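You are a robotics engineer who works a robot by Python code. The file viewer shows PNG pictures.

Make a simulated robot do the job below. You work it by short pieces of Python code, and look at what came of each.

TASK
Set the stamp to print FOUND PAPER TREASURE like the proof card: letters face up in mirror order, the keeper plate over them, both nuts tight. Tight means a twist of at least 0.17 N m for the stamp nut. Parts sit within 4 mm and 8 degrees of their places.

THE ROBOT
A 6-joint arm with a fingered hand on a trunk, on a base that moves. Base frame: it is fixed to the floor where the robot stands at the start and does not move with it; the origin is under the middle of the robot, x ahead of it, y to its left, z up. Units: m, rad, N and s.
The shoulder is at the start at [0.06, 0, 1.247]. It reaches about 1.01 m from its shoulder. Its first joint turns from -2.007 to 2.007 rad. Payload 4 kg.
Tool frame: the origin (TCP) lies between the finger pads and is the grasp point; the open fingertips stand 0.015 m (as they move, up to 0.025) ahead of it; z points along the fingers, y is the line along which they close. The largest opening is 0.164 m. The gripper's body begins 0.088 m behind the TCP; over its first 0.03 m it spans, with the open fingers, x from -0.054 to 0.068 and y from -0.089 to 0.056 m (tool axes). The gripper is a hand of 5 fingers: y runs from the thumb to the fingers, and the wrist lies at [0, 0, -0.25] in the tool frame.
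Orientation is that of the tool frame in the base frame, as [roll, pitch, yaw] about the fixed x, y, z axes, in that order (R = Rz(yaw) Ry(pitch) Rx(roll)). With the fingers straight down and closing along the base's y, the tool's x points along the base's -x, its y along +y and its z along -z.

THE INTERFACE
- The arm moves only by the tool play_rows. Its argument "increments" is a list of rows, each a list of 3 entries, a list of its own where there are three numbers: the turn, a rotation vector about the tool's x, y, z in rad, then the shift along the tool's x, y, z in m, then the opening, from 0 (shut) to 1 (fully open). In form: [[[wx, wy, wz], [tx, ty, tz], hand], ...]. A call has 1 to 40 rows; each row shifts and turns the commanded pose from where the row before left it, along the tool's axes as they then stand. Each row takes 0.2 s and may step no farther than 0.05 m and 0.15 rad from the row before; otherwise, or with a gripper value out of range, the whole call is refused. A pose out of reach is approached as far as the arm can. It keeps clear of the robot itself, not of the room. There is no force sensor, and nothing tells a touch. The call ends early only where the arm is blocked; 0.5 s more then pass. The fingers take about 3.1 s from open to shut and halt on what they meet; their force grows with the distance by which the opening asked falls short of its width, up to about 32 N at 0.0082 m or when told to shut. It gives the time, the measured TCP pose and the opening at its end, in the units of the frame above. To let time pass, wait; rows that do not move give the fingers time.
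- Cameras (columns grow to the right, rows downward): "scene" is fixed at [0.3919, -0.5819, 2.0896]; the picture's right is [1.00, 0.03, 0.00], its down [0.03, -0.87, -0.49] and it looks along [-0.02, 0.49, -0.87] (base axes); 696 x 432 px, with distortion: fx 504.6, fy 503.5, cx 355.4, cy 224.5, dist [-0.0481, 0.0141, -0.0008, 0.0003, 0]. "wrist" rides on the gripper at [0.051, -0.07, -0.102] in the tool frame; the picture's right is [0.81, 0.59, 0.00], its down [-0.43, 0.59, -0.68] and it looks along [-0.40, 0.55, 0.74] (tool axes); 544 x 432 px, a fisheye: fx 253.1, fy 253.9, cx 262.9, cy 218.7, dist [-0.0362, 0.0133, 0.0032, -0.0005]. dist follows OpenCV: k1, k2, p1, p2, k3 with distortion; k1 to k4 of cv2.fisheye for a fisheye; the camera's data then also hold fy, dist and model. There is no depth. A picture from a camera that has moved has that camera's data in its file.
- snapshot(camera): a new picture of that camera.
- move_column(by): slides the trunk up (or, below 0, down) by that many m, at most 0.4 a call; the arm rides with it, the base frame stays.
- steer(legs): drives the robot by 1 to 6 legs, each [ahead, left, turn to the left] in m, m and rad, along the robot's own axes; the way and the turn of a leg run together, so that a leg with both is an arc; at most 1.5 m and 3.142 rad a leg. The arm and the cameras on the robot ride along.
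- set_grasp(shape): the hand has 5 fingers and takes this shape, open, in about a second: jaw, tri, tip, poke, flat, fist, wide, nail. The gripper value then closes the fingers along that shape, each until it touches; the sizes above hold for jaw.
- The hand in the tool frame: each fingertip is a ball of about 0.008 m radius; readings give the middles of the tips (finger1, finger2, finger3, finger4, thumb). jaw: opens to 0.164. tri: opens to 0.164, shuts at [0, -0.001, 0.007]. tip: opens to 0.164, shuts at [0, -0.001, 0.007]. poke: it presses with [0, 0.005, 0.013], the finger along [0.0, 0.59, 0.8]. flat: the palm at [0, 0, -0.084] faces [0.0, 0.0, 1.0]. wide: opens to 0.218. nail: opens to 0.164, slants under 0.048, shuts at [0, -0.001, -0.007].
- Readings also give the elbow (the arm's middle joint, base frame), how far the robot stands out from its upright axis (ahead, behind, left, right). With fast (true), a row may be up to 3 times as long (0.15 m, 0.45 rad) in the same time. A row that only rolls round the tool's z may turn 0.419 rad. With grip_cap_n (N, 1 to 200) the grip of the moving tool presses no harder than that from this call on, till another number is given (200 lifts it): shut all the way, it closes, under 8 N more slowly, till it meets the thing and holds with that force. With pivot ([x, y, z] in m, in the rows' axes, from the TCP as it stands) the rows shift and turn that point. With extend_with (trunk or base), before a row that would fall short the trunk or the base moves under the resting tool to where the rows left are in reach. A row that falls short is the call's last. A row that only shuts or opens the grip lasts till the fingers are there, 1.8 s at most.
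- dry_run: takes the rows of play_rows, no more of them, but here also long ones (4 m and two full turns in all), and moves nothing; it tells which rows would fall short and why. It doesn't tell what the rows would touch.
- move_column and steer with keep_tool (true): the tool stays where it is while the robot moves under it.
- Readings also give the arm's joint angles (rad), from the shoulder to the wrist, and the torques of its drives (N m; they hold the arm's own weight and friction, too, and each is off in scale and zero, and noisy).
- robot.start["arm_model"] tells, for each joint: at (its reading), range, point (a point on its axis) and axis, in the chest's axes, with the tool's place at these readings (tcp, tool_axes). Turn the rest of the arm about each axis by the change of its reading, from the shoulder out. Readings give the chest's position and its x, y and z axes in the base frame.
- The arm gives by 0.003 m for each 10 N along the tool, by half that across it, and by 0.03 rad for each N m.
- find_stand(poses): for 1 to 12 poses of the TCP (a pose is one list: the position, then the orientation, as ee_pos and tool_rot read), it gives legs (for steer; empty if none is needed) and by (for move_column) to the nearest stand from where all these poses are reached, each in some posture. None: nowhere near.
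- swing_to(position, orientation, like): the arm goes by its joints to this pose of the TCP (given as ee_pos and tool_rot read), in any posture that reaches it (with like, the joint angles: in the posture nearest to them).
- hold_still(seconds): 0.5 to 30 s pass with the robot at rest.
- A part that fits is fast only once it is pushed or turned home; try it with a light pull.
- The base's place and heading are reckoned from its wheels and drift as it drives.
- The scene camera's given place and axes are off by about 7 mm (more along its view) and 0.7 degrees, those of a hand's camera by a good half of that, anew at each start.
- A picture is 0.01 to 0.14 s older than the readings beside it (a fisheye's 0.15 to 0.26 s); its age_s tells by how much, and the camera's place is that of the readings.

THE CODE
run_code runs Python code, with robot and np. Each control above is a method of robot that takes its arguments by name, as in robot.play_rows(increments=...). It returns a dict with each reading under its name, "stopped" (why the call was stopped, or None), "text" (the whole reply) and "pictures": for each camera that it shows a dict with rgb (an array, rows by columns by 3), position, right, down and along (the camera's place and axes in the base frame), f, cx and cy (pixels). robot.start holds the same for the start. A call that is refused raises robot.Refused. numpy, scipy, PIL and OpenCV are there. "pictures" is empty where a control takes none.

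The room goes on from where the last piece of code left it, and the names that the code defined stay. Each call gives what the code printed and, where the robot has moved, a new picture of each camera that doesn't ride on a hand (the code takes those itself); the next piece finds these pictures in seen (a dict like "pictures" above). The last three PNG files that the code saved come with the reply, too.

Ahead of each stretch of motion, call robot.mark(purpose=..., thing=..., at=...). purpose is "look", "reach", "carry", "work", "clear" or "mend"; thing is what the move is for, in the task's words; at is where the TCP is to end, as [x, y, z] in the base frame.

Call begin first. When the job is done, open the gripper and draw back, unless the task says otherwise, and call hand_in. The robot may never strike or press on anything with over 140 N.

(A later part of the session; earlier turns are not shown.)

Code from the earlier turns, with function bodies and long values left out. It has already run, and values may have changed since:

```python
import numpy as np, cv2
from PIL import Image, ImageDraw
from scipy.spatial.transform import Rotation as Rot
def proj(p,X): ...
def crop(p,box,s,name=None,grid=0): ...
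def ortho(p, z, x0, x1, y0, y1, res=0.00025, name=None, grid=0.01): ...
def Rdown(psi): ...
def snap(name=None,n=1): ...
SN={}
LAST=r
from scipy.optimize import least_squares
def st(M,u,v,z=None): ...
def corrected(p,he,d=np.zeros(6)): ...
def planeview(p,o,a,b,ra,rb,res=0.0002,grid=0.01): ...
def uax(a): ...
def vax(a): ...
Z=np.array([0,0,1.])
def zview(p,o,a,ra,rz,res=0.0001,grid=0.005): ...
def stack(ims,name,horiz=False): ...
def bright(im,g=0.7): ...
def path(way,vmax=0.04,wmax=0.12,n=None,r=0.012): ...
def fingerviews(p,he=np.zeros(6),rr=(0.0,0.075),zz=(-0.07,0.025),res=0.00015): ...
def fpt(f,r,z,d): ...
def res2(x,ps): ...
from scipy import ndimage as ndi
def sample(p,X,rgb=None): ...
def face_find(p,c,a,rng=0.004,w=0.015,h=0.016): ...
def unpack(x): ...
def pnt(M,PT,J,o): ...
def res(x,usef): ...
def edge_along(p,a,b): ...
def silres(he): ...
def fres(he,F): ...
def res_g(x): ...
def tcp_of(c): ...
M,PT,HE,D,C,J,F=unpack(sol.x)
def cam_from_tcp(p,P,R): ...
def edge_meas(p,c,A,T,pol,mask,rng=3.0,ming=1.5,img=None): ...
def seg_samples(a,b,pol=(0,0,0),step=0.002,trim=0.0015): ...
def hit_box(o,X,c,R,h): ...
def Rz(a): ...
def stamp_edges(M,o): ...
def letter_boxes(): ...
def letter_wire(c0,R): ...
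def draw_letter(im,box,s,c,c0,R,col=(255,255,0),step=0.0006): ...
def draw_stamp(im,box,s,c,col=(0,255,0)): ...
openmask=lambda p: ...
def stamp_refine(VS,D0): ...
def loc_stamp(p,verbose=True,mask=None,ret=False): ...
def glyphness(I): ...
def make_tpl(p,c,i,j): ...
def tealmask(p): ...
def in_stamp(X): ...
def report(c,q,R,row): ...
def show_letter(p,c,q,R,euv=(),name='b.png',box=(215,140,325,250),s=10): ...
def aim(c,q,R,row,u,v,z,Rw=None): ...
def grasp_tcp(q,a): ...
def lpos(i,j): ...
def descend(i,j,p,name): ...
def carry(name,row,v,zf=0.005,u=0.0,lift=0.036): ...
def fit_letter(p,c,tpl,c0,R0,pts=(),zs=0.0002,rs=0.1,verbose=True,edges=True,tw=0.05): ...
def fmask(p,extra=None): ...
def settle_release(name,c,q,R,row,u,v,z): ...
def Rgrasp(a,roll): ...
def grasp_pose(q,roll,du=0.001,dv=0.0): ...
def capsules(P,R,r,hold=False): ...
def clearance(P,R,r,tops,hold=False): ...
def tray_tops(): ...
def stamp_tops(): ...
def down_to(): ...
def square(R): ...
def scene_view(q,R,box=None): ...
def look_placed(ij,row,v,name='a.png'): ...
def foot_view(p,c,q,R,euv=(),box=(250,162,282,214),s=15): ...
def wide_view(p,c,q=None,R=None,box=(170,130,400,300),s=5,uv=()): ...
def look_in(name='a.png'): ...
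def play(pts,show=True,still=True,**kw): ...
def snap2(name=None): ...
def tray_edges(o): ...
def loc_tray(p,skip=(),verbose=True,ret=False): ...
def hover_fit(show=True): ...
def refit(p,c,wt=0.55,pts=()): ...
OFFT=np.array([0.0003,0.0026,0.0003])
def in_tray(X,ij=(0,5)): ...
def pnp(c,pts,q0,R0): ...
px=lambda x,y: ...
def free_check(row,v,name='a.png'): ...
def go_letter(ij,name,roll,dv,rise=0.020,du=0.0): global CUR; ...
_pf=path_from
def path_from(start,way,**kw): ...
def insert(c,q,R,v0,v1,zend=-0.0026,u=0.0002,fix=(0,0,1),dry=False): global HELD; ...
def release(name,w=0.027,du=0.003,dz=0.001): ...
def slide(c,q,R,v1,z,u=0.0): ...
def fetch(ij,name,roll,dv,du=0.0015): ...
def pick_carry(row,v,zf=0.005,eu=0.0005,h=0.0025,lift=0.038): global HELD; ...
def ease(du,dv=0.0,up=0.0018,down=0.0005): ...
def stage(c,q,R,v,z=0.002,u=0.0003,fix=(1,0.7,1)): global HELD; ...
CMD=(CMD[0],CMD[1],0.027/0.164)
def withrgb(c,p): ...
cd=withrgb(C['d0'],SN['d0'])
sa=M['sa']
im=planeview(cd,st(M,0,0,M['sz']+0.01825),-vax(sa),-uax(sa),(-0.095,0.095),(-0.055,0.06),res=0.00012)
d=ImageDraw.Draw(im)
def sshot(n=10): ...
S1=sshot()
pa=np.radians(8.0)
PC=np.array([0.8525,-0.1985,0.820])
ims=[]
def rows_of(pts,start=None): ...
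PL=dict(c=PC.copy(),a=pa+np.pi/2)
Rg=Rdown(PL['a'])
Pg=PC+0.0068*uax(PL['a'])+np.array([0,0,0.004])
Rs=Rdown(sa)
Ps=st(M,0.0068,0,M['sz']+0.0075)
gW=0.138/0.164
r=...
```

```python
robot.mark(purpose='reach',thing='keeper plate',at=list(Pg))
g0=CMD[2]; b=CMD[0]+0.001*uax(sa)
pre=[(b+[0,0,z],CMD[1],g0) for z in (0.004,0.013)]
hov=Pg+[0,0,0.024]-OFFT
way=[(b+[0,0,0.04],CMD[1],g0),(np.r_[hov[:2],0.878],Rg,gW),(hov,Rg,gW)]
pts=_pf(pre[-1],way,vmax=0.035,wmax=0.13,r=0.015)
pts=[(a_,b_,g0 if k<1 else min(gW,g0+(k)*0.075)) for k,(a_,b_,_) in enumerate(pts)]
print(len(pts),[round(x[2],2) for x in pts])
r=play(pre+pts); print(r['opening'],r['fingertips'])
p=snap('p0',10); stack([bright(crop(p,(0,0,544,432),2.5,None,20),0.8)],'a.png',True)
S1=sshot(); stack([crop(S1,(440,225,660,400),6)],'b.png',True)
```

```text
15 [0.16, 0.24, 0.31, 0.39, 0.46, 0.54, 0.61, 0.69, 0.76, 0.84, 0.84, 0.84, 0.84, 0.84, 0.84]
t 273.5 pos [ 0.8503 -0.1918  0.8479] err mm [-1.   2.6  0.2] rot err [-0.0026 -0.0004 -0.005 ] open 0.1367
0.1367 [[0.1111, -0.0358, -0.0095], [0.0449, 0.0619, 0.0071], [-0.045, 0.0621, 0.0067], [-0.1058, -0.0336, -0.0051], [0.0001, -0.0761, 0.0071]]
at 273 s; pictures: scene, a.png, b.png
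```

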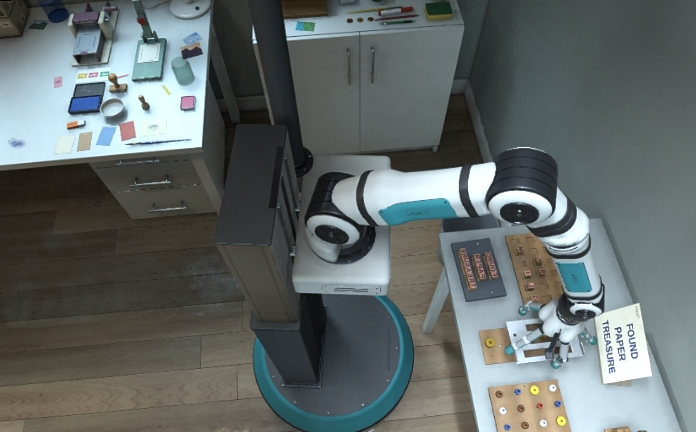

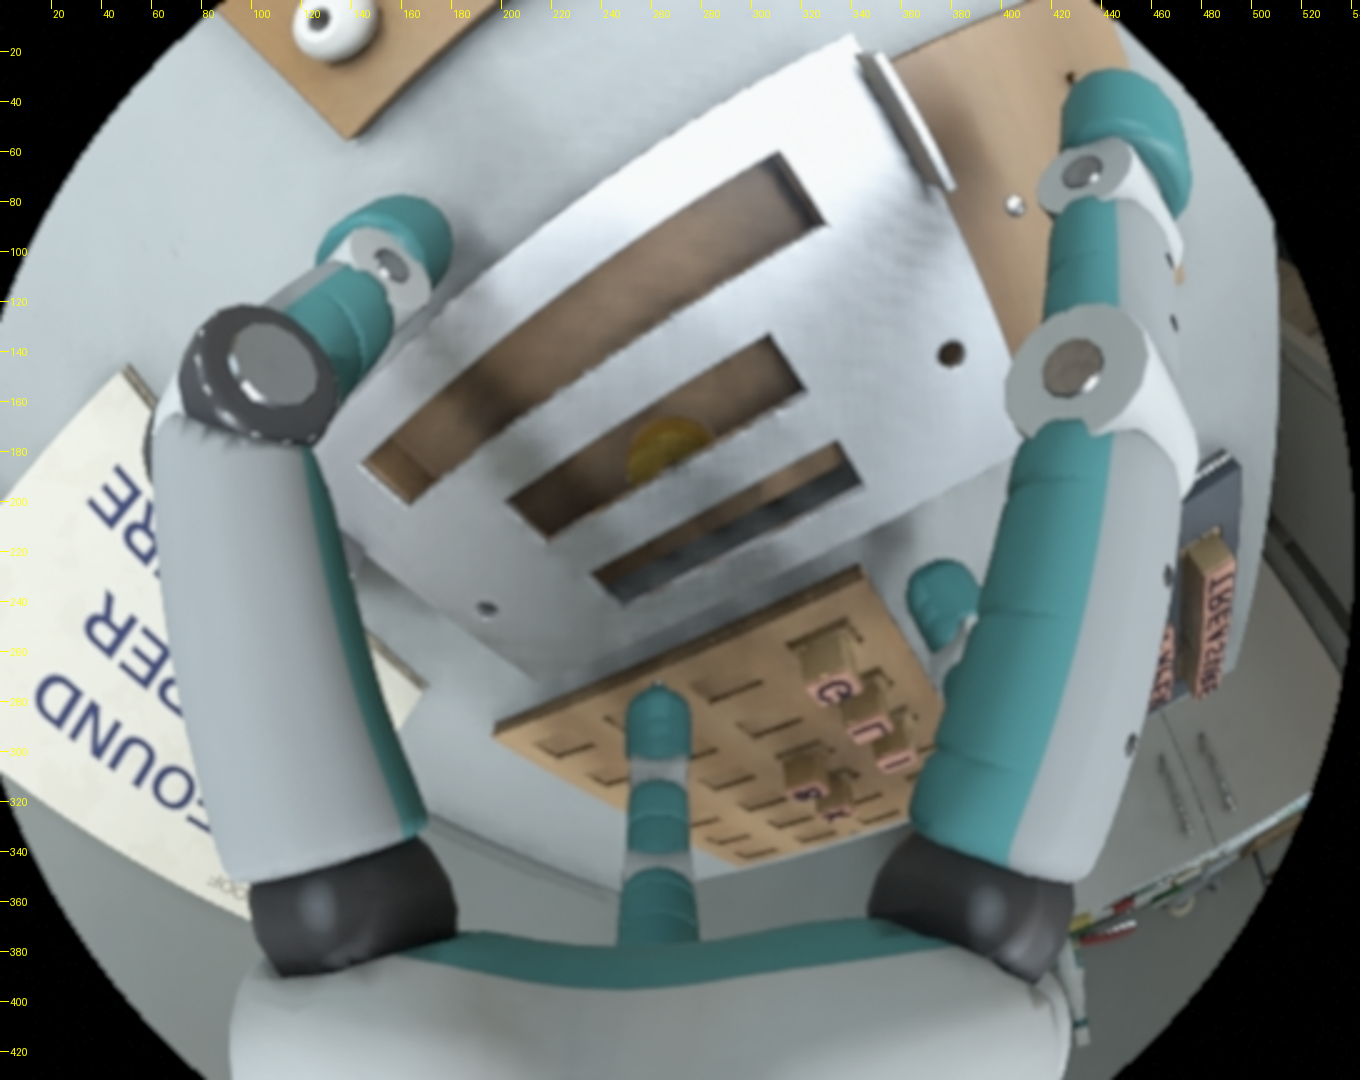

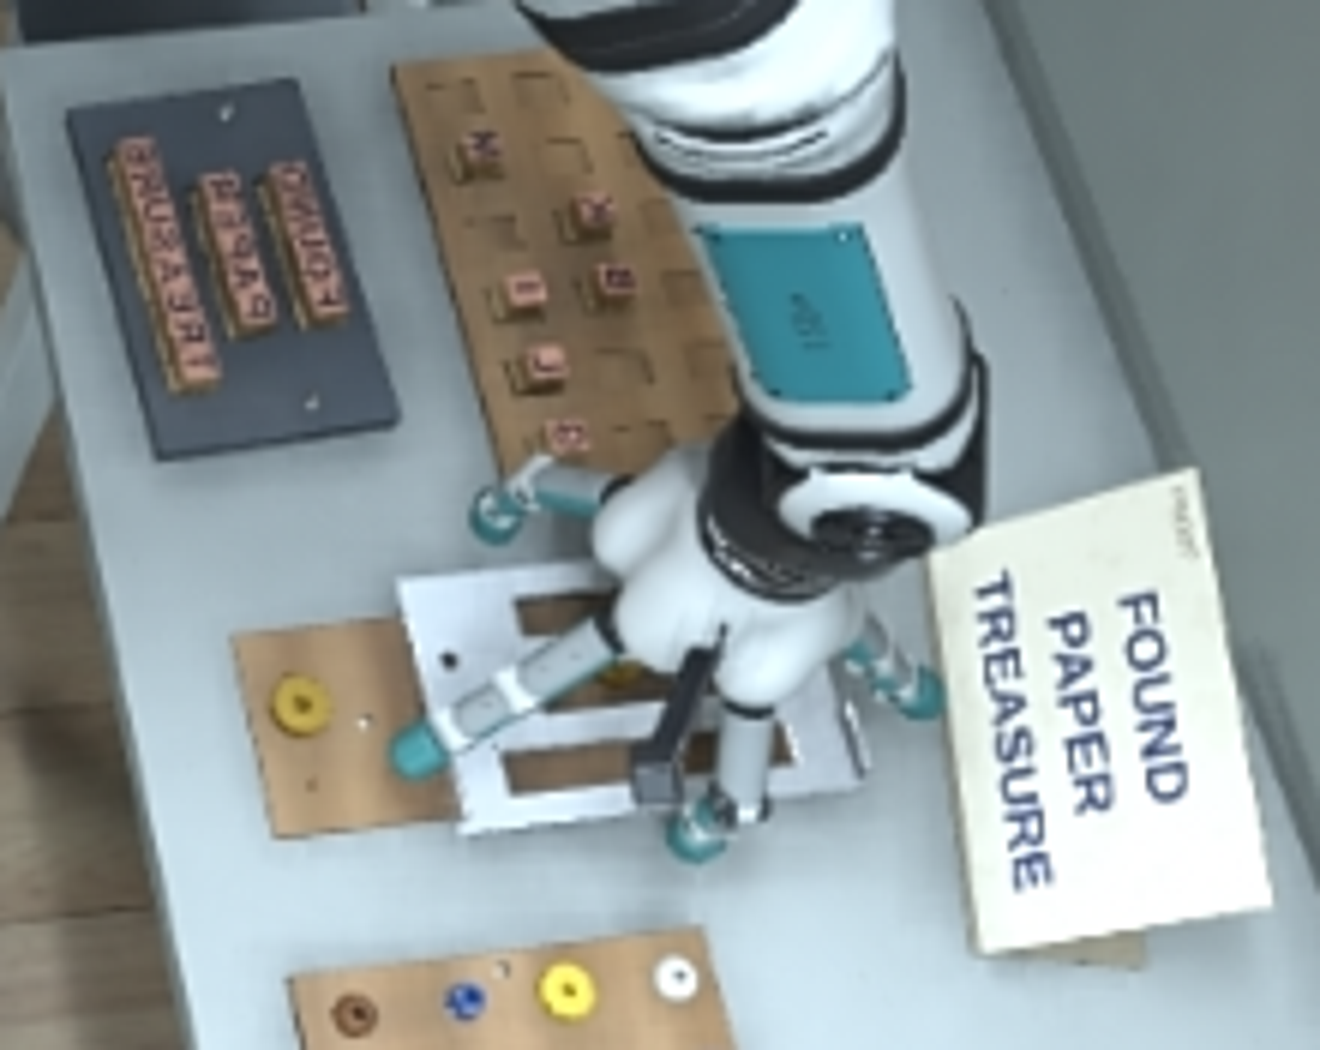

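```python
PM=dict(hu=0.0565,hv=0.0885,sw=0.0094,l5=0.0397,l8=0.0628,t=0.003,sp=0.0332,hx=0.0172,hy=0.0745)
def plate_edges(PM,camp,outer=True,step=0.002):
    """silhouette edges in plate coordinates (z=0 top); camp: camera in plate coordinates"""
    E=[]; t=PM['t']
    def side(a,b,n,tag):   # n: direction from the metal to the air
        a=np.array(a+(0,),float); b=np.array(b+(0,),float); n=np.array(n+(0,),float)
        z=-t if (camp-a)@n>0 else 0
        A,T,P_=seg_samples(a+[0,0,z],b+[0,0,z],n,step,0.002); E.append((A,T,P_,np.full(len(A),tag)))
    for k,(u,l) in enumerate(((PM['sp'],PM['l5']),(0,PM['l5']),(-PM['sp'],PM['l8']))):
        w=PM['sw']; side((u-w,-l),(u-w,l),(1,0),10*k); side((u+w,-l),(u+w,l),(-1,0),10*k+1); side((u-w,-l),(u+w,-l),(0,1),10*k+2); side((u-w,l),(u+w,l),(0,-1),10*k+3)
    if outer:
        hu,hv=PM['hu'],PM['hv']; side((-hu,-hv),(-hu,hv),(-1,0),30); side((hu,-hv),(hu,hv),(1,0),31); side((-0.018,-hv),(hu,-hv),(0,-1),32); side((-0.018,hv),(hu,hv),(0,1),33)
    return [np.concatenate(x) for x in zip(*E)]
def hand_mask(p):
    m=np.zeros(p['rgb'].shape[:2],np.uint8)
    for poly in ([(50,432),(55,165),(70,125),(120,105),(130,80),(165,72),(185,95),(135,170),(175,330),(190,432)],[(345,432),(362,310),(398,150),(412,70),(425,25),(470,25),(485,170),(440,432)]): cv2.fillPoly(m,[np.array(poly,np.int32)],1)
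    yy,xx=np.mgrid[:432,:544]
    return (m>0)|ndi.binary_dilation(tealmask(p),iterations=3)|(np.hypot(xx-263,yy-219)>268)
def fit_plate(p,c,o,R,free=(),rngs=(6,3,2),sig=(0.01,0.01,0.01,0.1,0.1,0.1),img=None,tags=None,mask=None,verbose=True):
    mask=hand_mask(p) if mask is None else mask; pm=dict(PM); x=np.zeros(6+len(free))
    pose=lambda x:(o+x[:3],Rot.from_rotvec(x[3:6]).as_matrix()@R)
    camp=R.T@(c['position']-o); n0=len(plate_edges(pm,camp)[0]); A0,T0,N0,TG_=plate_edges(pm,camp); J=[]
    for k in free:
        p2=dict(pm); p2[k]+=1e-7; A2=plate_edges(p2,camp)[0]; J.append((A2-A0)/1e-7)
    AA=lambda x:A0+sum(j*d for j,d in zip(J,x[6:])) if free else A0
    for rng in rngs:
        o_,R_=pose(x); i,uv,n,g=edge_meas(p,c,o_+AA(x)@R_.T,T0@R_.T,0*N0,mask,rng,2.5,img=img); w=np.minimum(g/10,1)
        if tags is not None: w=w*np.isin(TG_[i],tags)
        def f(x):
            o_,R_=pose(x); return np.r_[((proj(c,o_+AA(x)[i]@R_.T)-uv)*n).sum(1)*w/0.4,x[:6]/np.array(sig),x[6:]/0.001]
        s=least_squares(f,x,x_scale=[1e-3]*3+[0.01]*3+[1e-3]*len(free),loss='soft_l1'); x=s.x
    o_,R_=pose(x); res=s.fun[:len(i)]*0.4/np.maximum(w,1e-3)
    if verbose:
        print('plate fit',len(i),'med px',np.median(np.abs(res[w>0])).round(2),{k:round((pm[k]+d)*1e3,2) for k,d in zip(free,x[6:])})
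        print({int(t):(int((TG_[i]==t).sum()),round(float(np.median(res[TG_[i]==t])),2)) for t in np.unique(TG_[i])})
    return o_,R_,uv[w>0]
def plate_view(p,c,o,R,uv=(),box=(100,0,440,300),s=4):
    im=bright(crop(p,box,s,None,20),0.9); d=ImageDraw.Draw(im); A=plate_edges(PM,R.T@(c['position']-o),step=0.001)[0]
    th=np.linspace(0,2*np.pi,30); H=np.concatenate([np.c_[PM['hx']+0.0035*np.cos(th),sg*PM['hy']+0.0035*np.sin(th),0*th] for sg in (1,-1)])
    for u,v in proj(c,o+np.r_[A,H]@R.T): x=(u-box[0]+.5)*s; y=(v-box[1]+.5)*s; d.point((x,y),fill=(255,255,0)); d.point((x+1,y),fill=(255,255,0))
    for u,v in uv: x=(u-box[0]+.5)*s; y=(v-box[1]+.5)*s; d.ellipse([x-1,y-1,x+1,y+1],fill=(255,0,0))
    return im
c=corrected(p,HE); P,Rt=tcp_of(c); print('actual-cmd',(P-CMD[0])*1e3)
o,Rp,uv=fit_plate(p,c,PC,Rz(PL['a']),free=('sw','l5','l8','hu','hv'))
print(o,np.degrees(Rot.from_matrix(Rz(PL['a']).T@Rp).as_rotvec()),'in tool',Rt.T@(o-P)*1e3)
plate_view(p,c,o,Rp,uv).save('a.png')
```

```text
actual-cmd [-0.82171984  4.63640769  1.57521338]
plate fit 504 med px 0.2 {'sw': np.float64(9.65), 'l5': np.float64(40.38), 'l8': np.float64(63.68), 'hu': np.float64(56.1), 'hv': np.float64(88.61)}
{0: (38, -0.16), 1: (38, 0.31), 2: (8, 0.23), 3: (8, -0.2), 10: (38, 0.18), 11: (38, -0.7), 12: (8, -0.37), 13: (8, 0.03), 20: (61, 0.01), 21: (61, -0.03), 22: (8, -0.29), 23: (8, -0.12), 30: (61, -0.04), 31: (67, -0.1), 32: (36, 0.1), 33: (18, 0.17)}
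[ 0.85164849 -0.19533593  0.82200047] [0.18998962 0.74275425 0.14058489] in tool [-0.41397152 -5.61691821 27.29651298]
at 273 s; pictures: a.png
```

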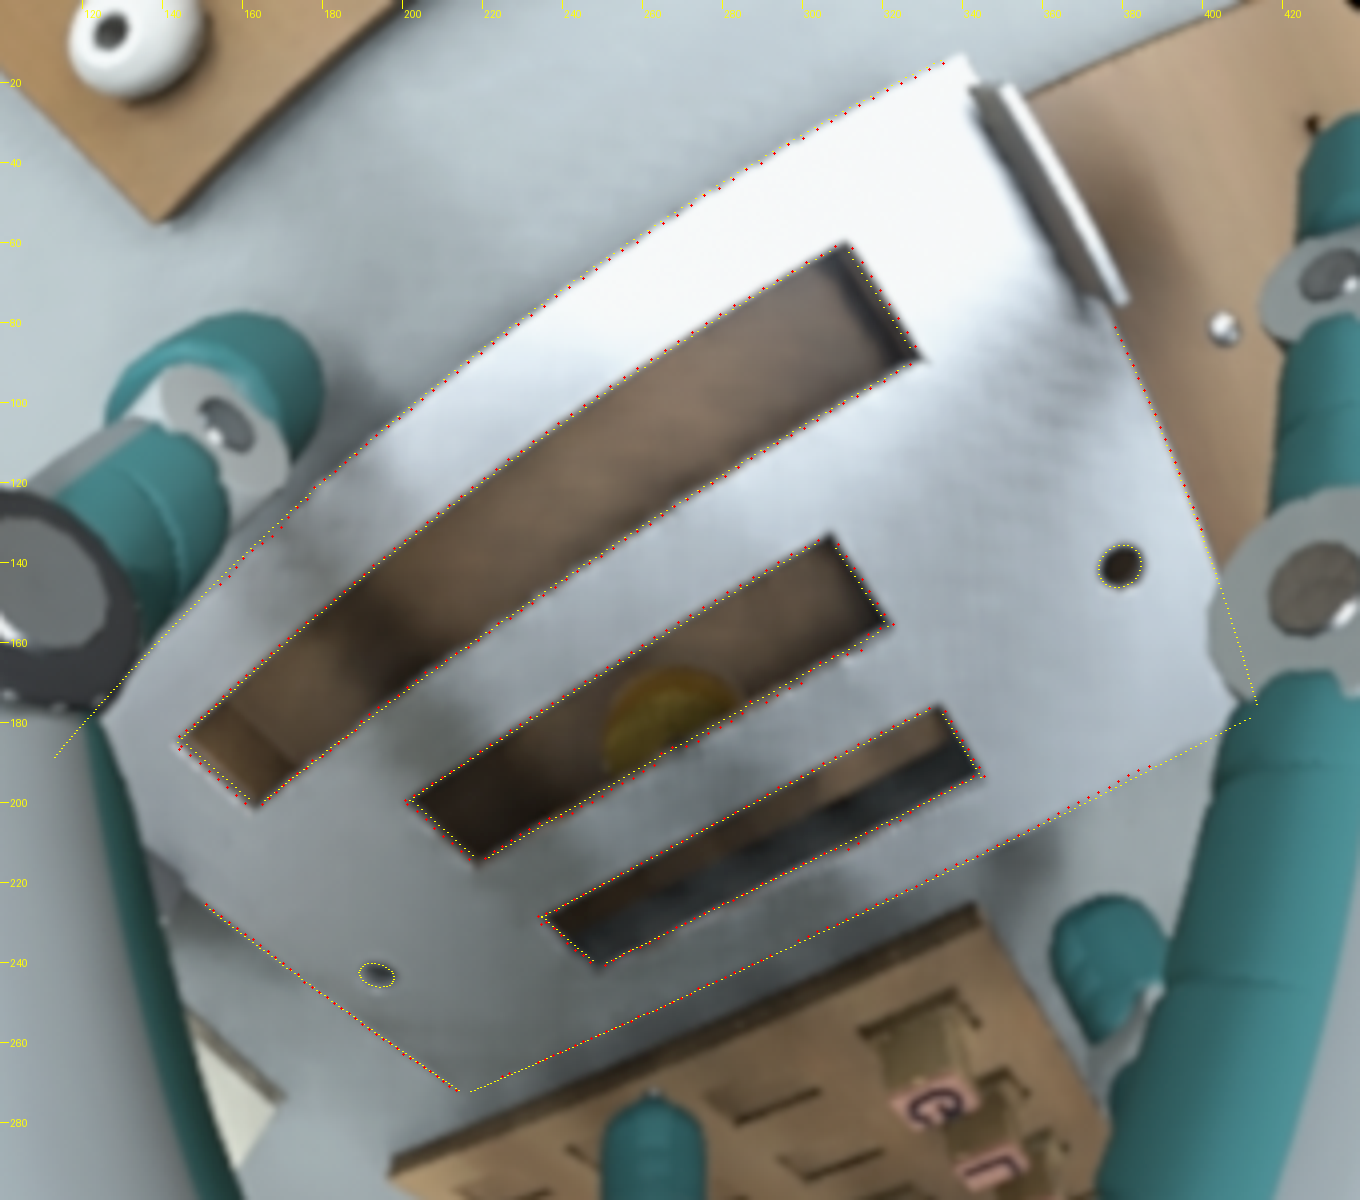

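```python
PM.update(sw=0.00965,l5=0.0404,l8=0.0637,hu=0.0562,hv=0.0886)
ot=Rt.T@(o-P); mv=Rt@(ot-np.array([0,-0.0068,0.0043])); print(mv*1e3)
tgt=CMD[0]+mv; robot.mark(purpose='reach',thing='keeper plate',at=list(tgt))
r=play([(CMD[0]+np.r_[mv[:2]*min(1,2*s),mv[2]*s],CMD[1],gW) for s in (0.25,0.62,0.9,1.0)]); print(r['joint torques'])
p=snap('p1',10); c=corrected(p,HE); P,Rt=tcp_of(c)
o,Rp,uv=fit_plate(p,c,o,Rp); print(o,'in tool',Rt.T@(o-P)*1e3,np.degrees(Rot.from_matrix((Rt@np.array([[0,1,0],[1,0,0],[0,0,-1.]])).T@Rp).as_rotvec()))
plate_view(p,c,o,Rp,uv,box=(60,0,500,330),s=3).save('a.png')
```

```text
[  0.27701152   1.14499129 -23.00049834]
t 274.5 pos [ 0.8495 -0.1922  0.8253] err mm [-2.   1.   0.6] rot err [-0.0026 -0.0004 -0.005 ] open 0.1367
[1.27, -21.02, -0.07, -6.14, 0.14, -0.11, -0.16]
plate fit 448 med px 0.29 {}
{0: (39, -0.31), 1: (38, 0.2), 2: (7, -1.29), 3: (8, 0.03), 10: (39, -0.01), 11: (39, 0.89), 12: (8, -1.01), 13: (8, 0.02), 20: (55, 0.08), 21: (62, -0.52), 22: (2, -1.02), 23: (8, 0.11), 30: (62, -0.09), 31: (41, -0.3), 32: (28, 0.23), 33: (4, 0.15)}
[ 0.85001598 -0.19752678  0.82058661] in tool [ 0.03169077 -5.57732865  4.55866301] [0.07839761 0.29725318 0.14844662]
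at 275 s; pictures: scene, a.png
```

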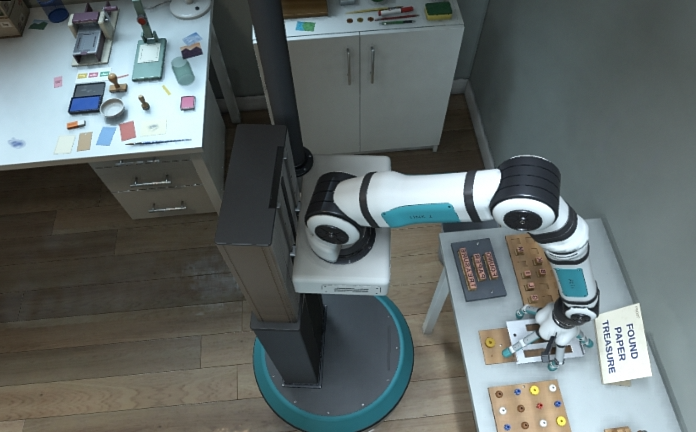

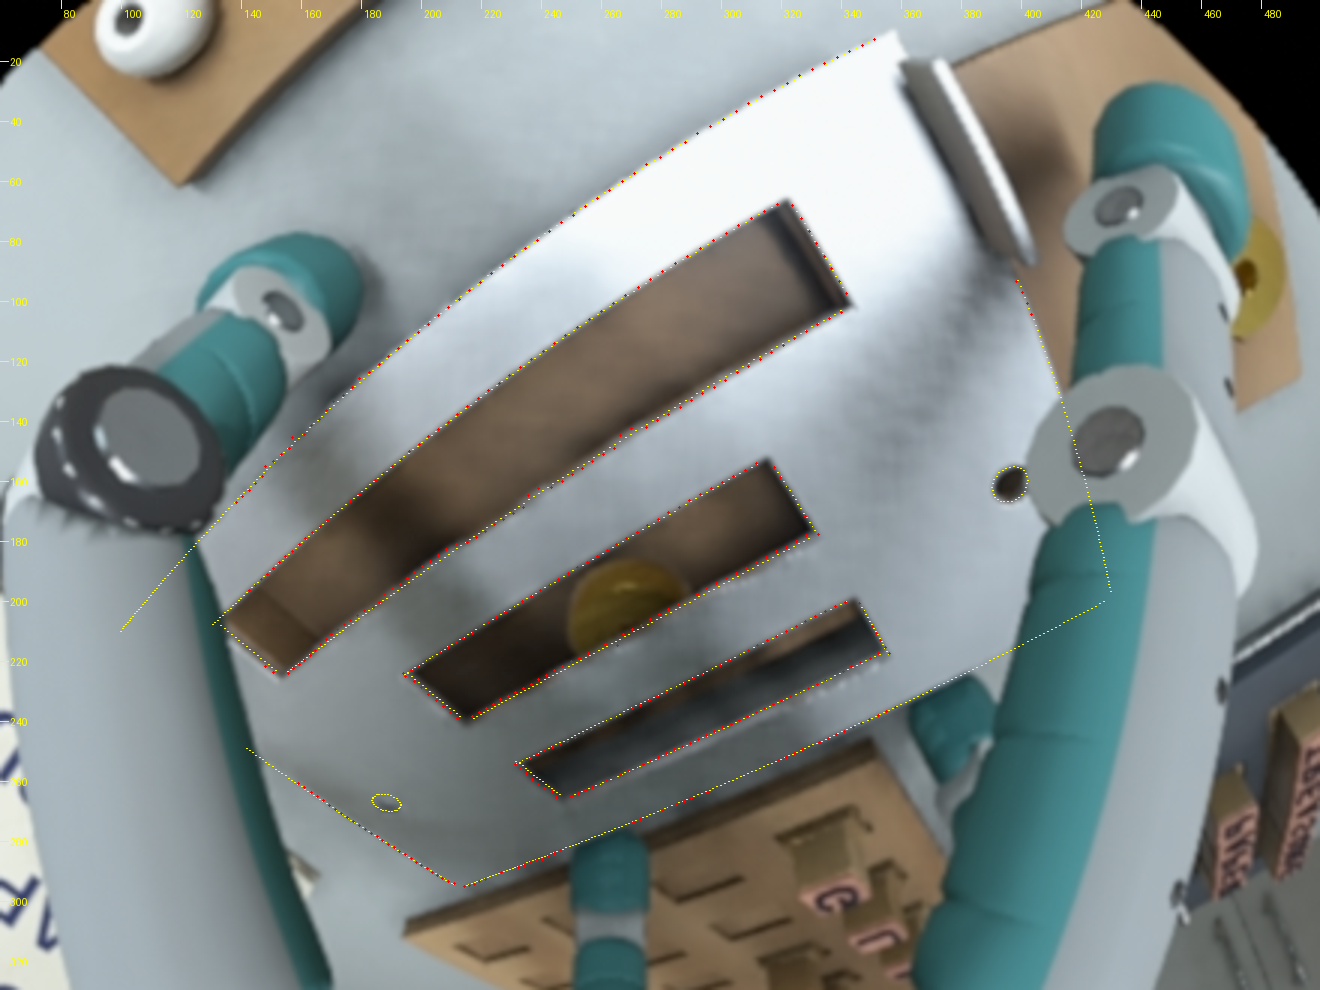

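```python
gP=0.1205/0.164
t=CMD[0]+0.001*Rt[:,1]
r=play([(t,CMD[1],gP)]*4,still=False); print(r['opening'],r['fingertips'],r['joint torques'])
def plate_in_hand(name=None,n=10,**kw):
    global PH
    p=snap(name,n); c=corrected(p,HE); P,Rt=tcp_of(c)
    o,Rp,uv=fit_plate(p,c,P+Rt@PH[0],Rt@PH[1],**kw); PH=(Rt.T@(o-P),Rt.T@Rp)
    print('in tool',(PH[0]*1e3).round(2),'rot about u,v,z',np.degrees(Rot.from_matrix(np.array([[0,1,0],[1,0,0],[0,0,-1.]]).T@PH[1]).as_rotvec()).round(2))
    return p,c,o,Rp,uv
PH=(Rt.T@(o-P),Rt.T@Rp)
p,c,o,Rp,uv=plate_in_hand('p2'); plate_view(p,c,o,Rp,uv,box=(60,0,500,330),s=3).save('a.png')
S1=sshot(); stack([crop(S1,(480,280,630,385),8)],'b.png',True)
```

```text
t 276.6 pos [ 0.8513 -0.1914  0.8262] err mm [-0.1  0.8  1.5] rot err [-0.0053 -0.0027 -0.004 ] open 0.1101
0.1101 [[0.1022, -0.0328, -0.0025], [0.0378, 0.0506, 0.0049], [-0.0358, 0.0492, 0.006], [-0.1042, -0.0329, -0.0032], [-0.0003, -0.0656, 0.0076]] [1.04, -20.95, -0.07, -5.66, 0.06, 0.14, -0.1]
plate fit 143 med px 0.74 {}
{0: (6, 0.08), 1: (31, 0.19), 2: (1, -0.01), 3: (1, -0.16), 10: (3, 1.18), 11: (6, 0.23), 12: (1, 1.58), 20: (37, -0.05), 21: (27, 1.09), 23: (8, -0.0), 30: (11, 1.58), 31: (2, 0.17), 32: (8, 1.38), 33: (1, -1.88)}
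in tool [-1.18 -3.79  3.05] rot about u,v,z [-0.74  4.73  0.33]
at 277 s; pictures: scene, a.png, b.png
```

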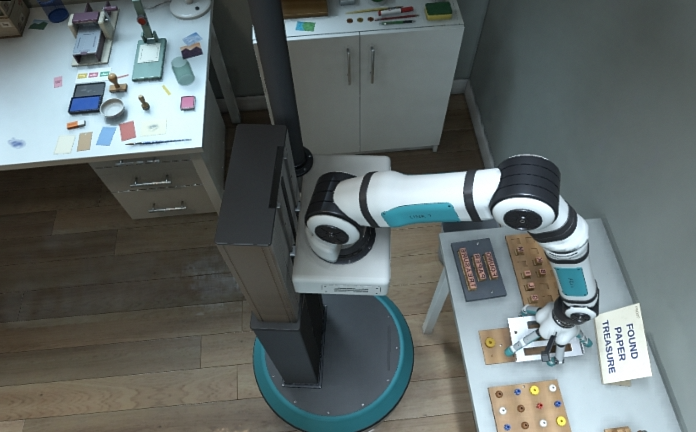

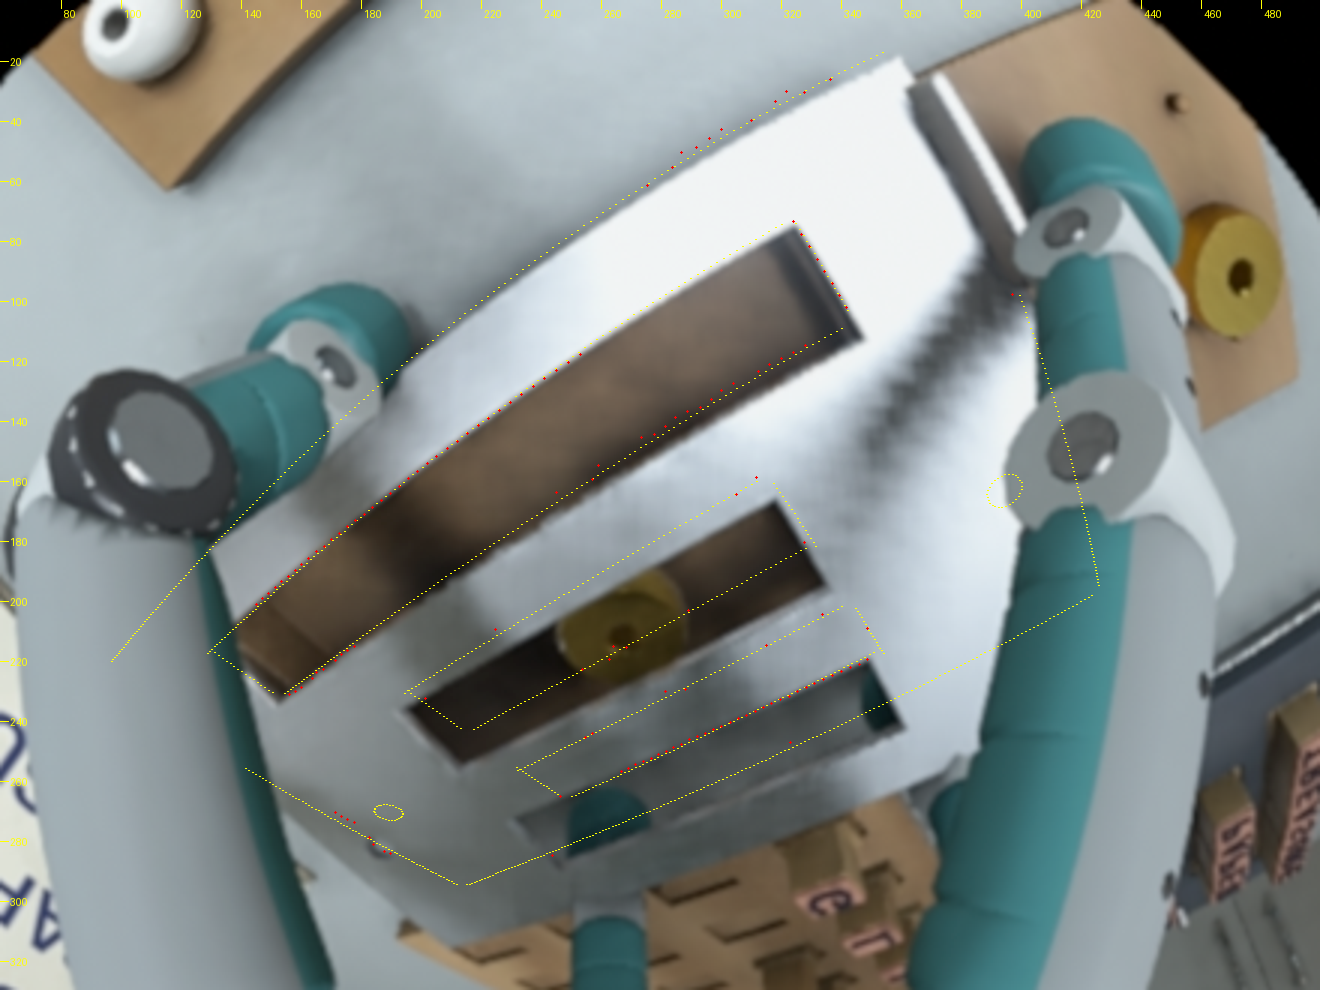

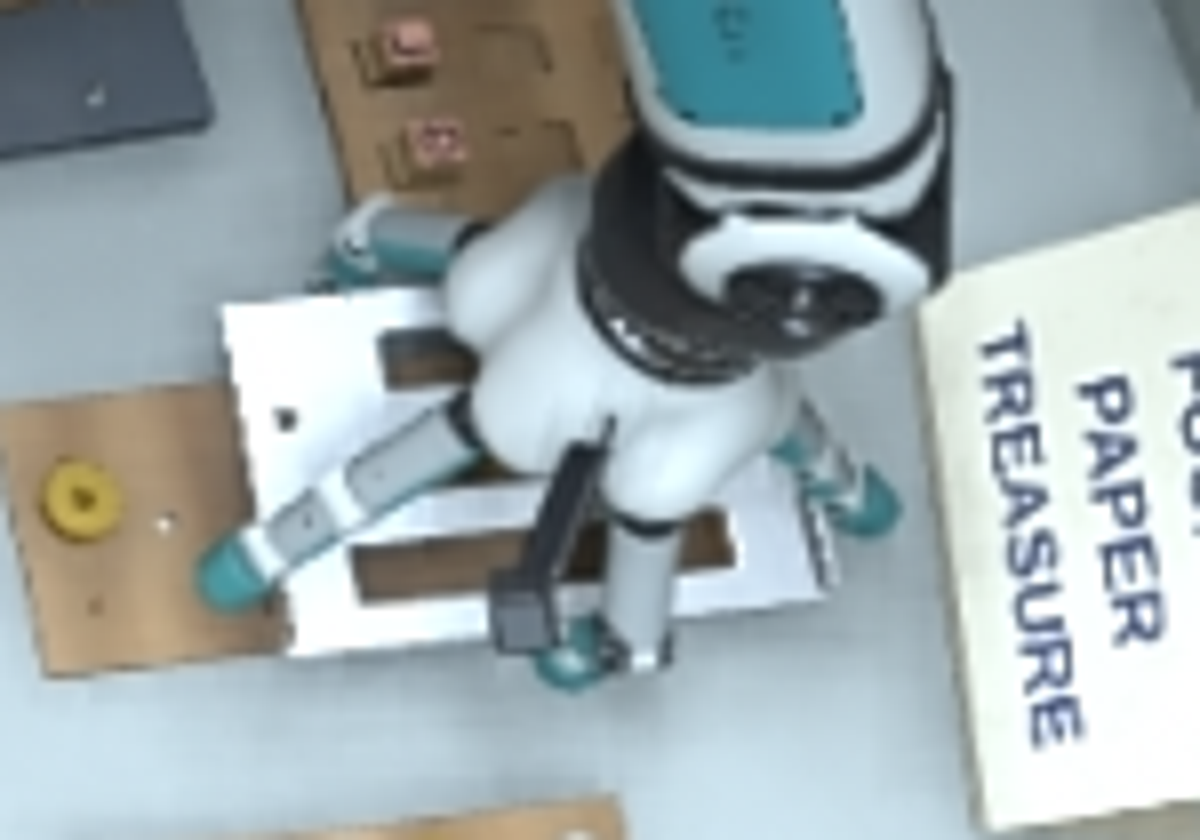

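```python
def pnp_plate(c,pts,o,R):
    def f(x):
        R_=Rot.from_rotvec(x[3:]).as_matrix()@R
        return np.concatenate([proj(c,o+x[:3]+R_@np.array(X))[0]-u for X,u in pts])
    s=least_squares(f,np.zeros(6),x_scale=[1e-3]*3+[0.05]*3); print('res',s.fun.round(1)); return o+s.x[:3],Rot.from_rotvec(s.x[3:]).as_matrix()@R
px=lambda x,y:np.array([60+x/3-0.5,y/3-0.5]); w,sp,l5,l8=PM['sw'],PM['sp'],PM['l5'],PM['l8']
pts=[((-sp-w,l8,0),px(795,226)),((-w,l5,0),px(776,500)),((-w,-l5,0),px(402,710)),((sp-w,l5,0),px(868,657)),((sp-w,-l5,0),px(513,822)),((-PM['hu'],PM['hv'],0),px(900,57)),((w,l5,-0.003),px(828,588)),((w,-l5,-0.003),px(460,765))]
P,Rt=tcp_of(c); o,Rp=pnp_plate(c,pts,o,Rp); PH=(Rt.T@(o-P),Rt.T@Rp)
p,c,o,Rp,uv=plate_in_hand('p2',rngs=(3,2,2)); plate_view(p,c,o,Rp,uv,box=(60,0,500,330),s=3).save('a.png')
for n,t in zip(('f1','f2','f3','f4','th'),LAST['fingertips']): print(n,(Rp.T@(P+Rt@np.array(t)-o)*1e3).round(1))
for X in ((-0.0562,0.0886),(-0.0562,-0.0886),(0.0562,0.0886),(0.0562,-0.0886)): print(X,(o+Rp@np.r_[X,0]).round(4))
stack([bright(crop(p,(220,240,410,360),7,None,10),0.7),bright(crop(p,(110,80,220,190),7,None,10),0.7)],'b.png',True)
```

```text
res [ 0.1 -0.3 -0.1  0.3 -1.4  0.8  0.4  0.3 -2.  -1.5 -0.6  0.5  1.2 -0.3
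  2.3  0.3]
plate fit 408 med px 0.21 {}
{0: (34, -0.1), 1: (19, 0.0), 2: (8, -0.59), 3: (4, -0.09), 10: (38, -0.1), 11: (39, 1.01), 12: (8, -0.79), 13: (8, 0.11), 20: (55, -0.3), 21: (62, 0.1), 22: (1, -1.09), 23: (8, 0.0), 30: (39, 0.2), 31: (61, -0.1), 32: (24, 0.11)}
in tool [-1.55 -3.48 -4.43] rot about u,v,z [ 0.26 -9.39 -0.21]
f1 [-29.7 103.6   2.4]
f2 [ 51.7  39.5 -18.2]
f3 [ 50.4 -34.1 -18.7]
f4 [ -28.8 -102.8    4. ]
th [-63.3   1.   -1.7]
(-0.0562, 0.0886) [ 0.7718 -0.2608  0.8217]
(-0.0562, -0.0886) [ 0.9473 -0.237   0.8211]
(0.0562, 0.0886) [ 0.7569 -0.1508  0.8396]
(0.0562, -0.0886) [ 0.9325 -0.127   0.8391]
at 277 s; pictures: a.png
```

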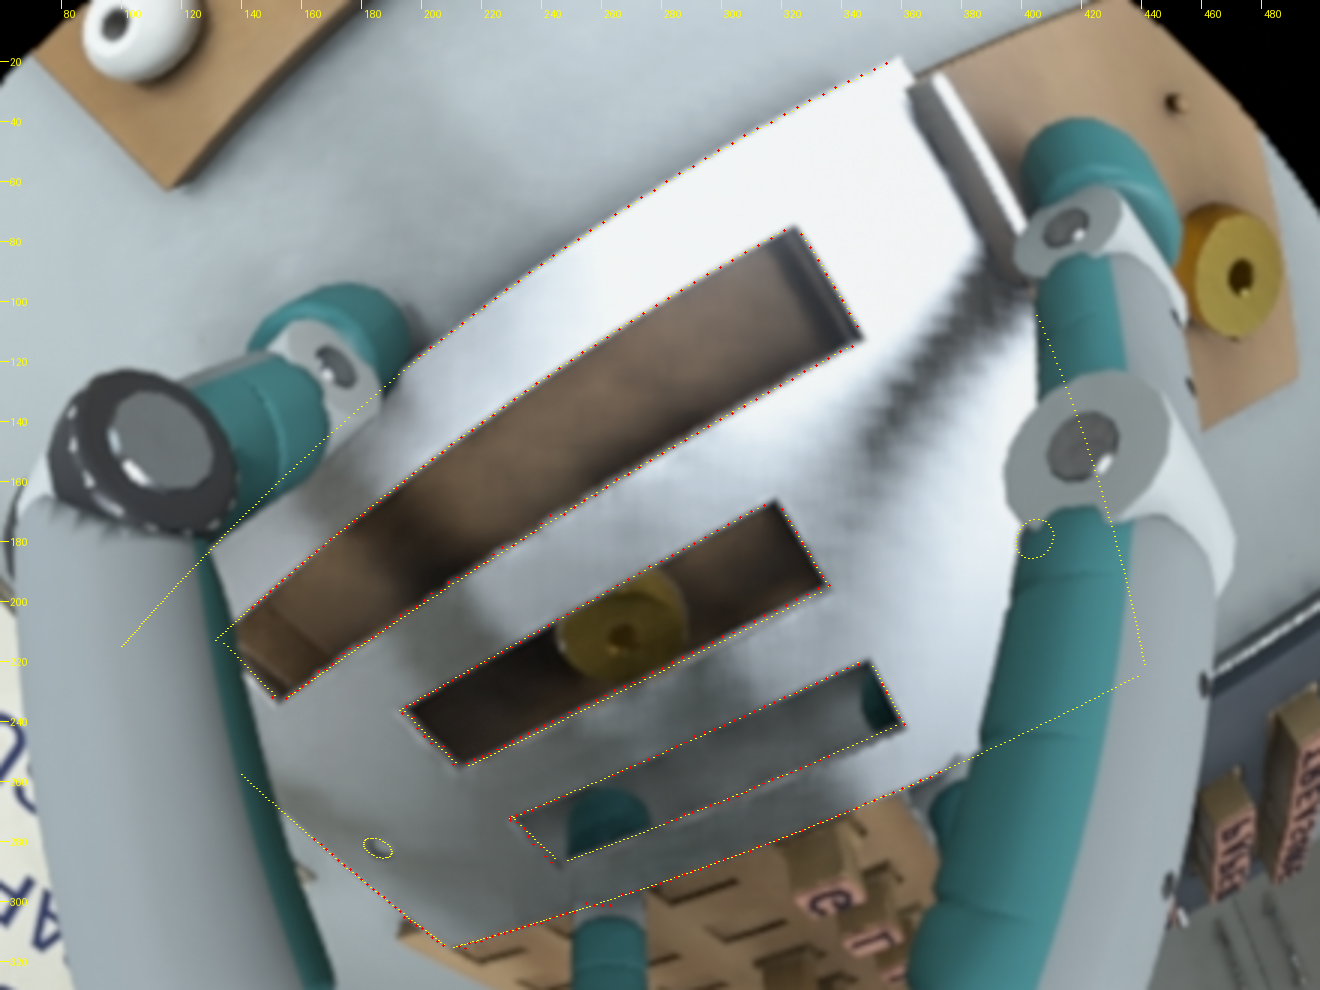

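```python
def ball_view(p,c,tips,box,s,rad=0.008,extra=None):
    im=bright(crop(p,box,s,None,10),0.7); d=ImageDraw.Draw(im); P,Rt=tcp_of(c)
    for t in tips:
        X=P+Rt@np.array(t); v=X-c['position']; v/=np.linalg.norm(v); a=np.cross(v,Z); a/=np.linalg.norm(a); b=np.cross(v,a); th=np.linspace(0,2*np.pi,60)
        for u,w in proj(c,np.r_[X+rad*(np.outer(np.cos(th),a)+np.outer(np.sin(th),b)),[X]]): x=(u-box[0]+.5)*s; y=(w-box[1]+.5)*s; d.ellipse([x-1,y-1,x+1,y+1],fill=(255,255,0))
    return im
T0=[[0.1111,-0.0358,-0.0095],[0.0449,0.0619,0.0071],[-0.045,0.0621,0.0067],[-0.1058,-0.0336,-0.0051],[0.0001,-0.0761,0.0071]]
c0=corrected(SN['p0'],HE)
stack([ball_view(SN['p0'],c0,T0,(230,260,300,370),7),ball_view(SN['p0'],c0,T0,(345,205,415,315),7),ball_view(SN['p0'],c0,T0,(115,60,195,170),7)],'a.png',True)
stack([ball_view(p,c,LAST['fingertips'],(230,250,300,360),7),ball_view(p,c,LAST['fingertips'],(335,205,405,315),7),ball_view(p,c,LAST['fingertips'],(125,80,205,190),7)],'b.png',True)
print(robot.start['text'][:3000] if 'text' in robot.start else robot.start.keys())
```

```text
t: 0.0
ee_pos: [0.3998, -0.3374, 1.123]
tool_rot: [-3.141, -0.002, -3.141]
opening: 0.1641
shape: jaw
fingertips: [[0.0853, -0.0277, 0.0071], [0.0533, 0.0736, 0.0073], [-0.0528, 0.0726, 0.0072], [-0.0847, -0.0279, 0.007], [0.0, -0.0898, 0.0062]]
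joint angles: [0.782, 0.258, 0.0, 1.934, 0.0, 0.948, -2.353]
joint torques: [1.01, -14.89, 0.04, -9.73, 0.15, 0.0, -0.14]
elbow: [0.1505, -0.0894, 1.5774]
trunk travel left (down, up): [-0.775, 0.215]
robot x, y, heading: [-0.0035, 0.0009, 0.002]
stands out: [0.497, 0.308, 0.308, 0.437]
chest position: [0.001, 0.0, 1.2463]
chest axes: [[1.0, 0.0, -0.0008], [0.0, 1.0, 0.0003], [0.0008, -0.0003, 1.0]]
at 277 s; pictures: a.png, b.png
```

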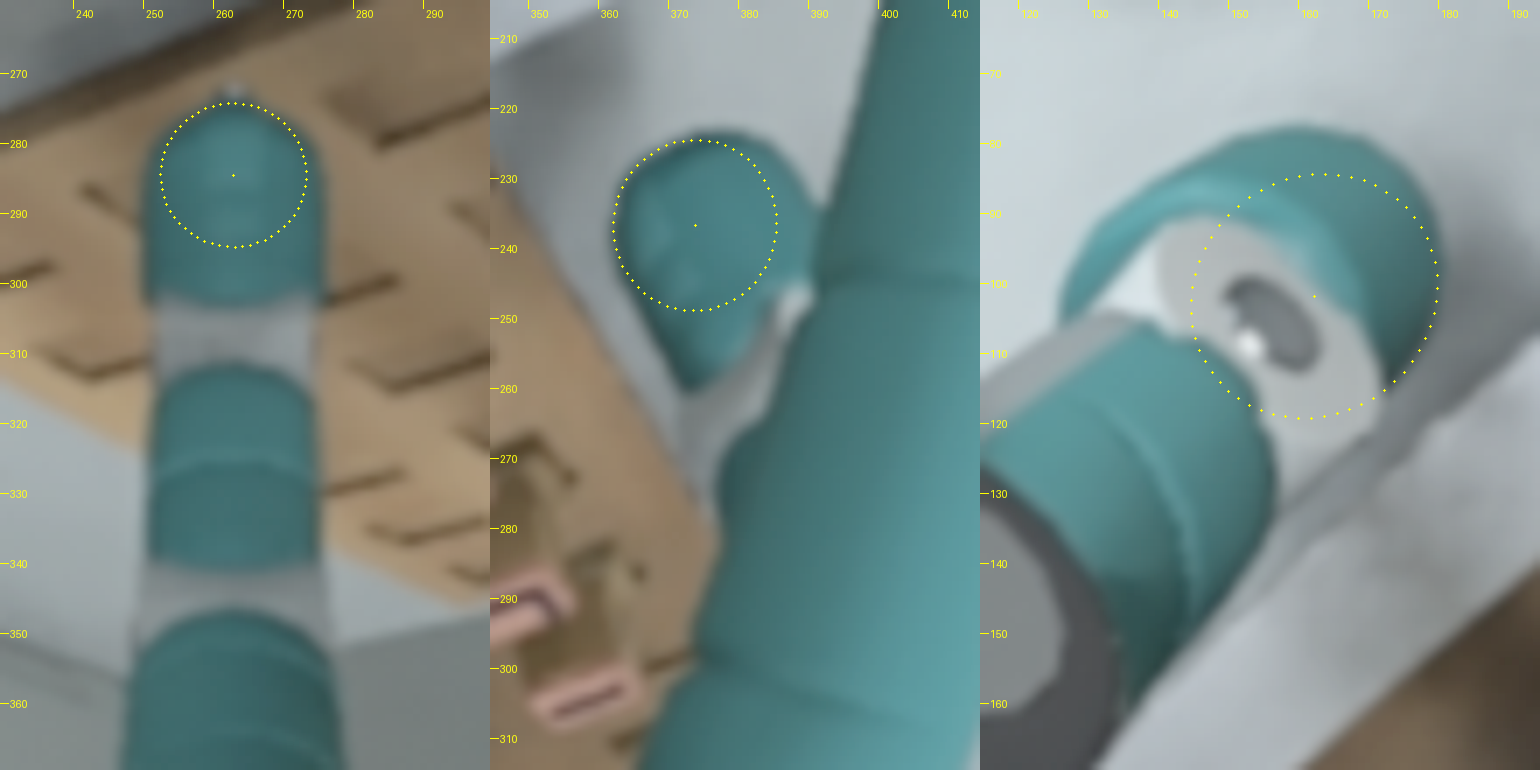

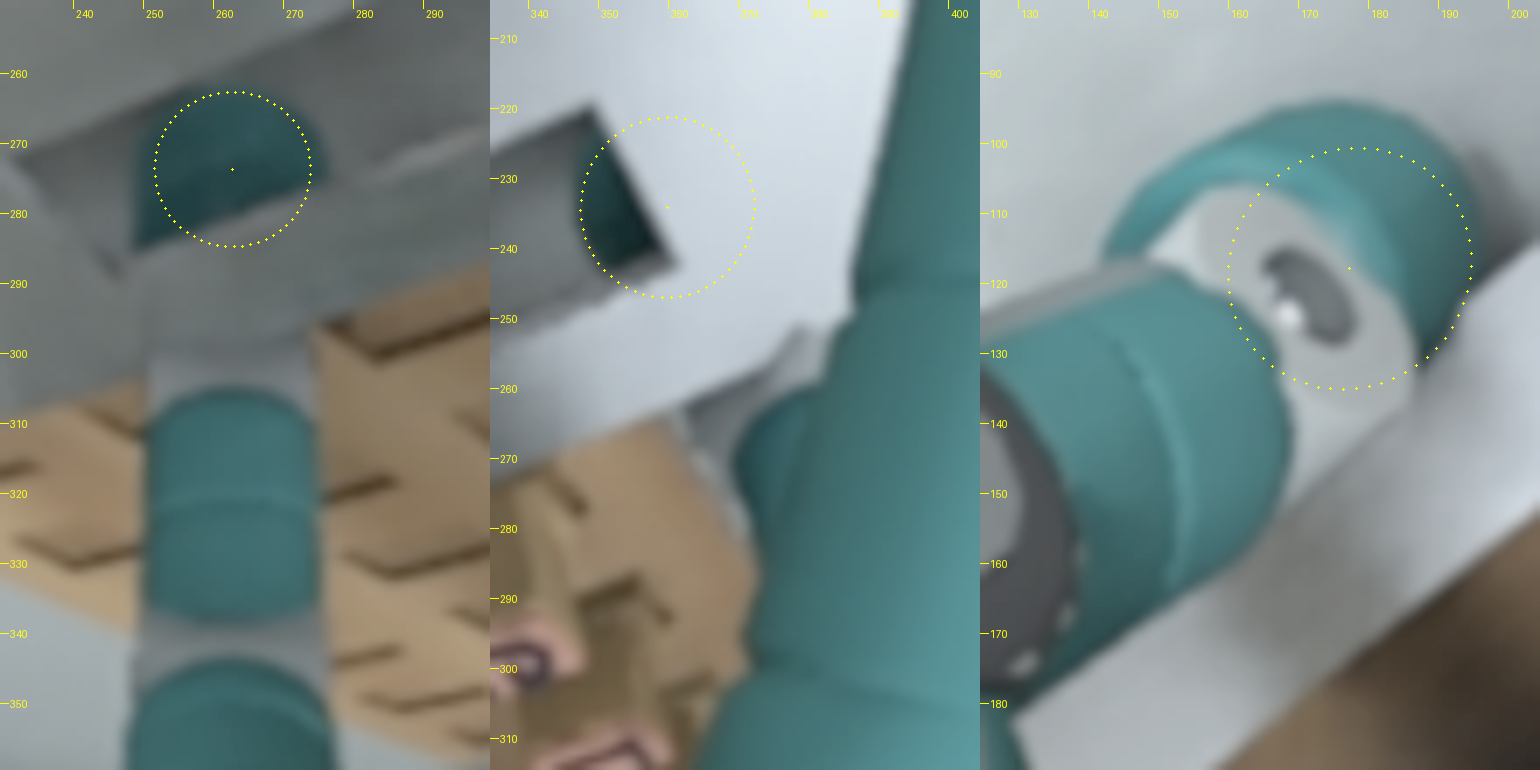

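```python
robot.mark(purpose='carry',thing='keeper plate',at=list(CMD[0]+0.01*Z))
b=CMD[0].copy(); r=play([(b+z*Z,CMD[1],gP) for z in (0.002,0.006,0.009,0.010)]); print(r['opening'],r['fingertips'],r['joint torques'])
p,c,o,Rp,uv=plate_in_hand('p3'); P,Rt=tcp_of(c); plate_view(p,c,o,Rp,uv,box=(60,0,500,330),s=3).save('a.png')
for n,t in zip(('f1','f2','f3','f4','th'),LAST['fingertips']): print(n,(Rp.T@(P+Rt@np.array(t)-o)*1e3).round(1))
S1=sshot(); stack([crop(S1,(480,280,630,385),8)],'b.png',True)
```

```text
t 277.8 pos [ 0.8511 -0.1897  0.8358] err mm [-0.3  2.5  1.1] rot err [-0.0016 -0.0002 -0.004 ] open 0.1117
0.1117 [[0.1109, -0.0358, -0.0089], [0.037, 0.0525, 0.0059], [-0.0367, 0.0504, 0.0054], [-0.1074, -0.0341, -0.0064], [-0.0003, -0.0656, 0.0076]] [0.9, -21.16, -0.63, -6.67, 0.11, 0.01, -0.13]
plate fit 392 med px 0.31 {}
{0: (33, -0.09), 1: (2, 1.05), 2: (6, -1.52), 3: (7, -0.11), 10: (39, -0.28), 11: (38, 1.01), 12: (8, 0.16), 13: (8, 0.09), 20: (54, -0.31), 21: (62, 0.4), 23: (8, 0.06), 30: (40, 0.22), 31: (62, -0.19), 32: (24, 0.05), 33: (1, -0.04)}
in tool [-1.81 -3.38 -4.51] rot about u,v,z [ 0.1  -9.01 -0.41]
f1 [-32.2 112.5   9.3]
f2 [ 53.3  39.2 -19.1]
f3 [ 51.8 -34.5 -18.2]
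f4 [ -29.3 -105.8    6.8]
th [-63.4   1.   -2.2]
at 278 s; pictures: scene, a.png, b.png
```

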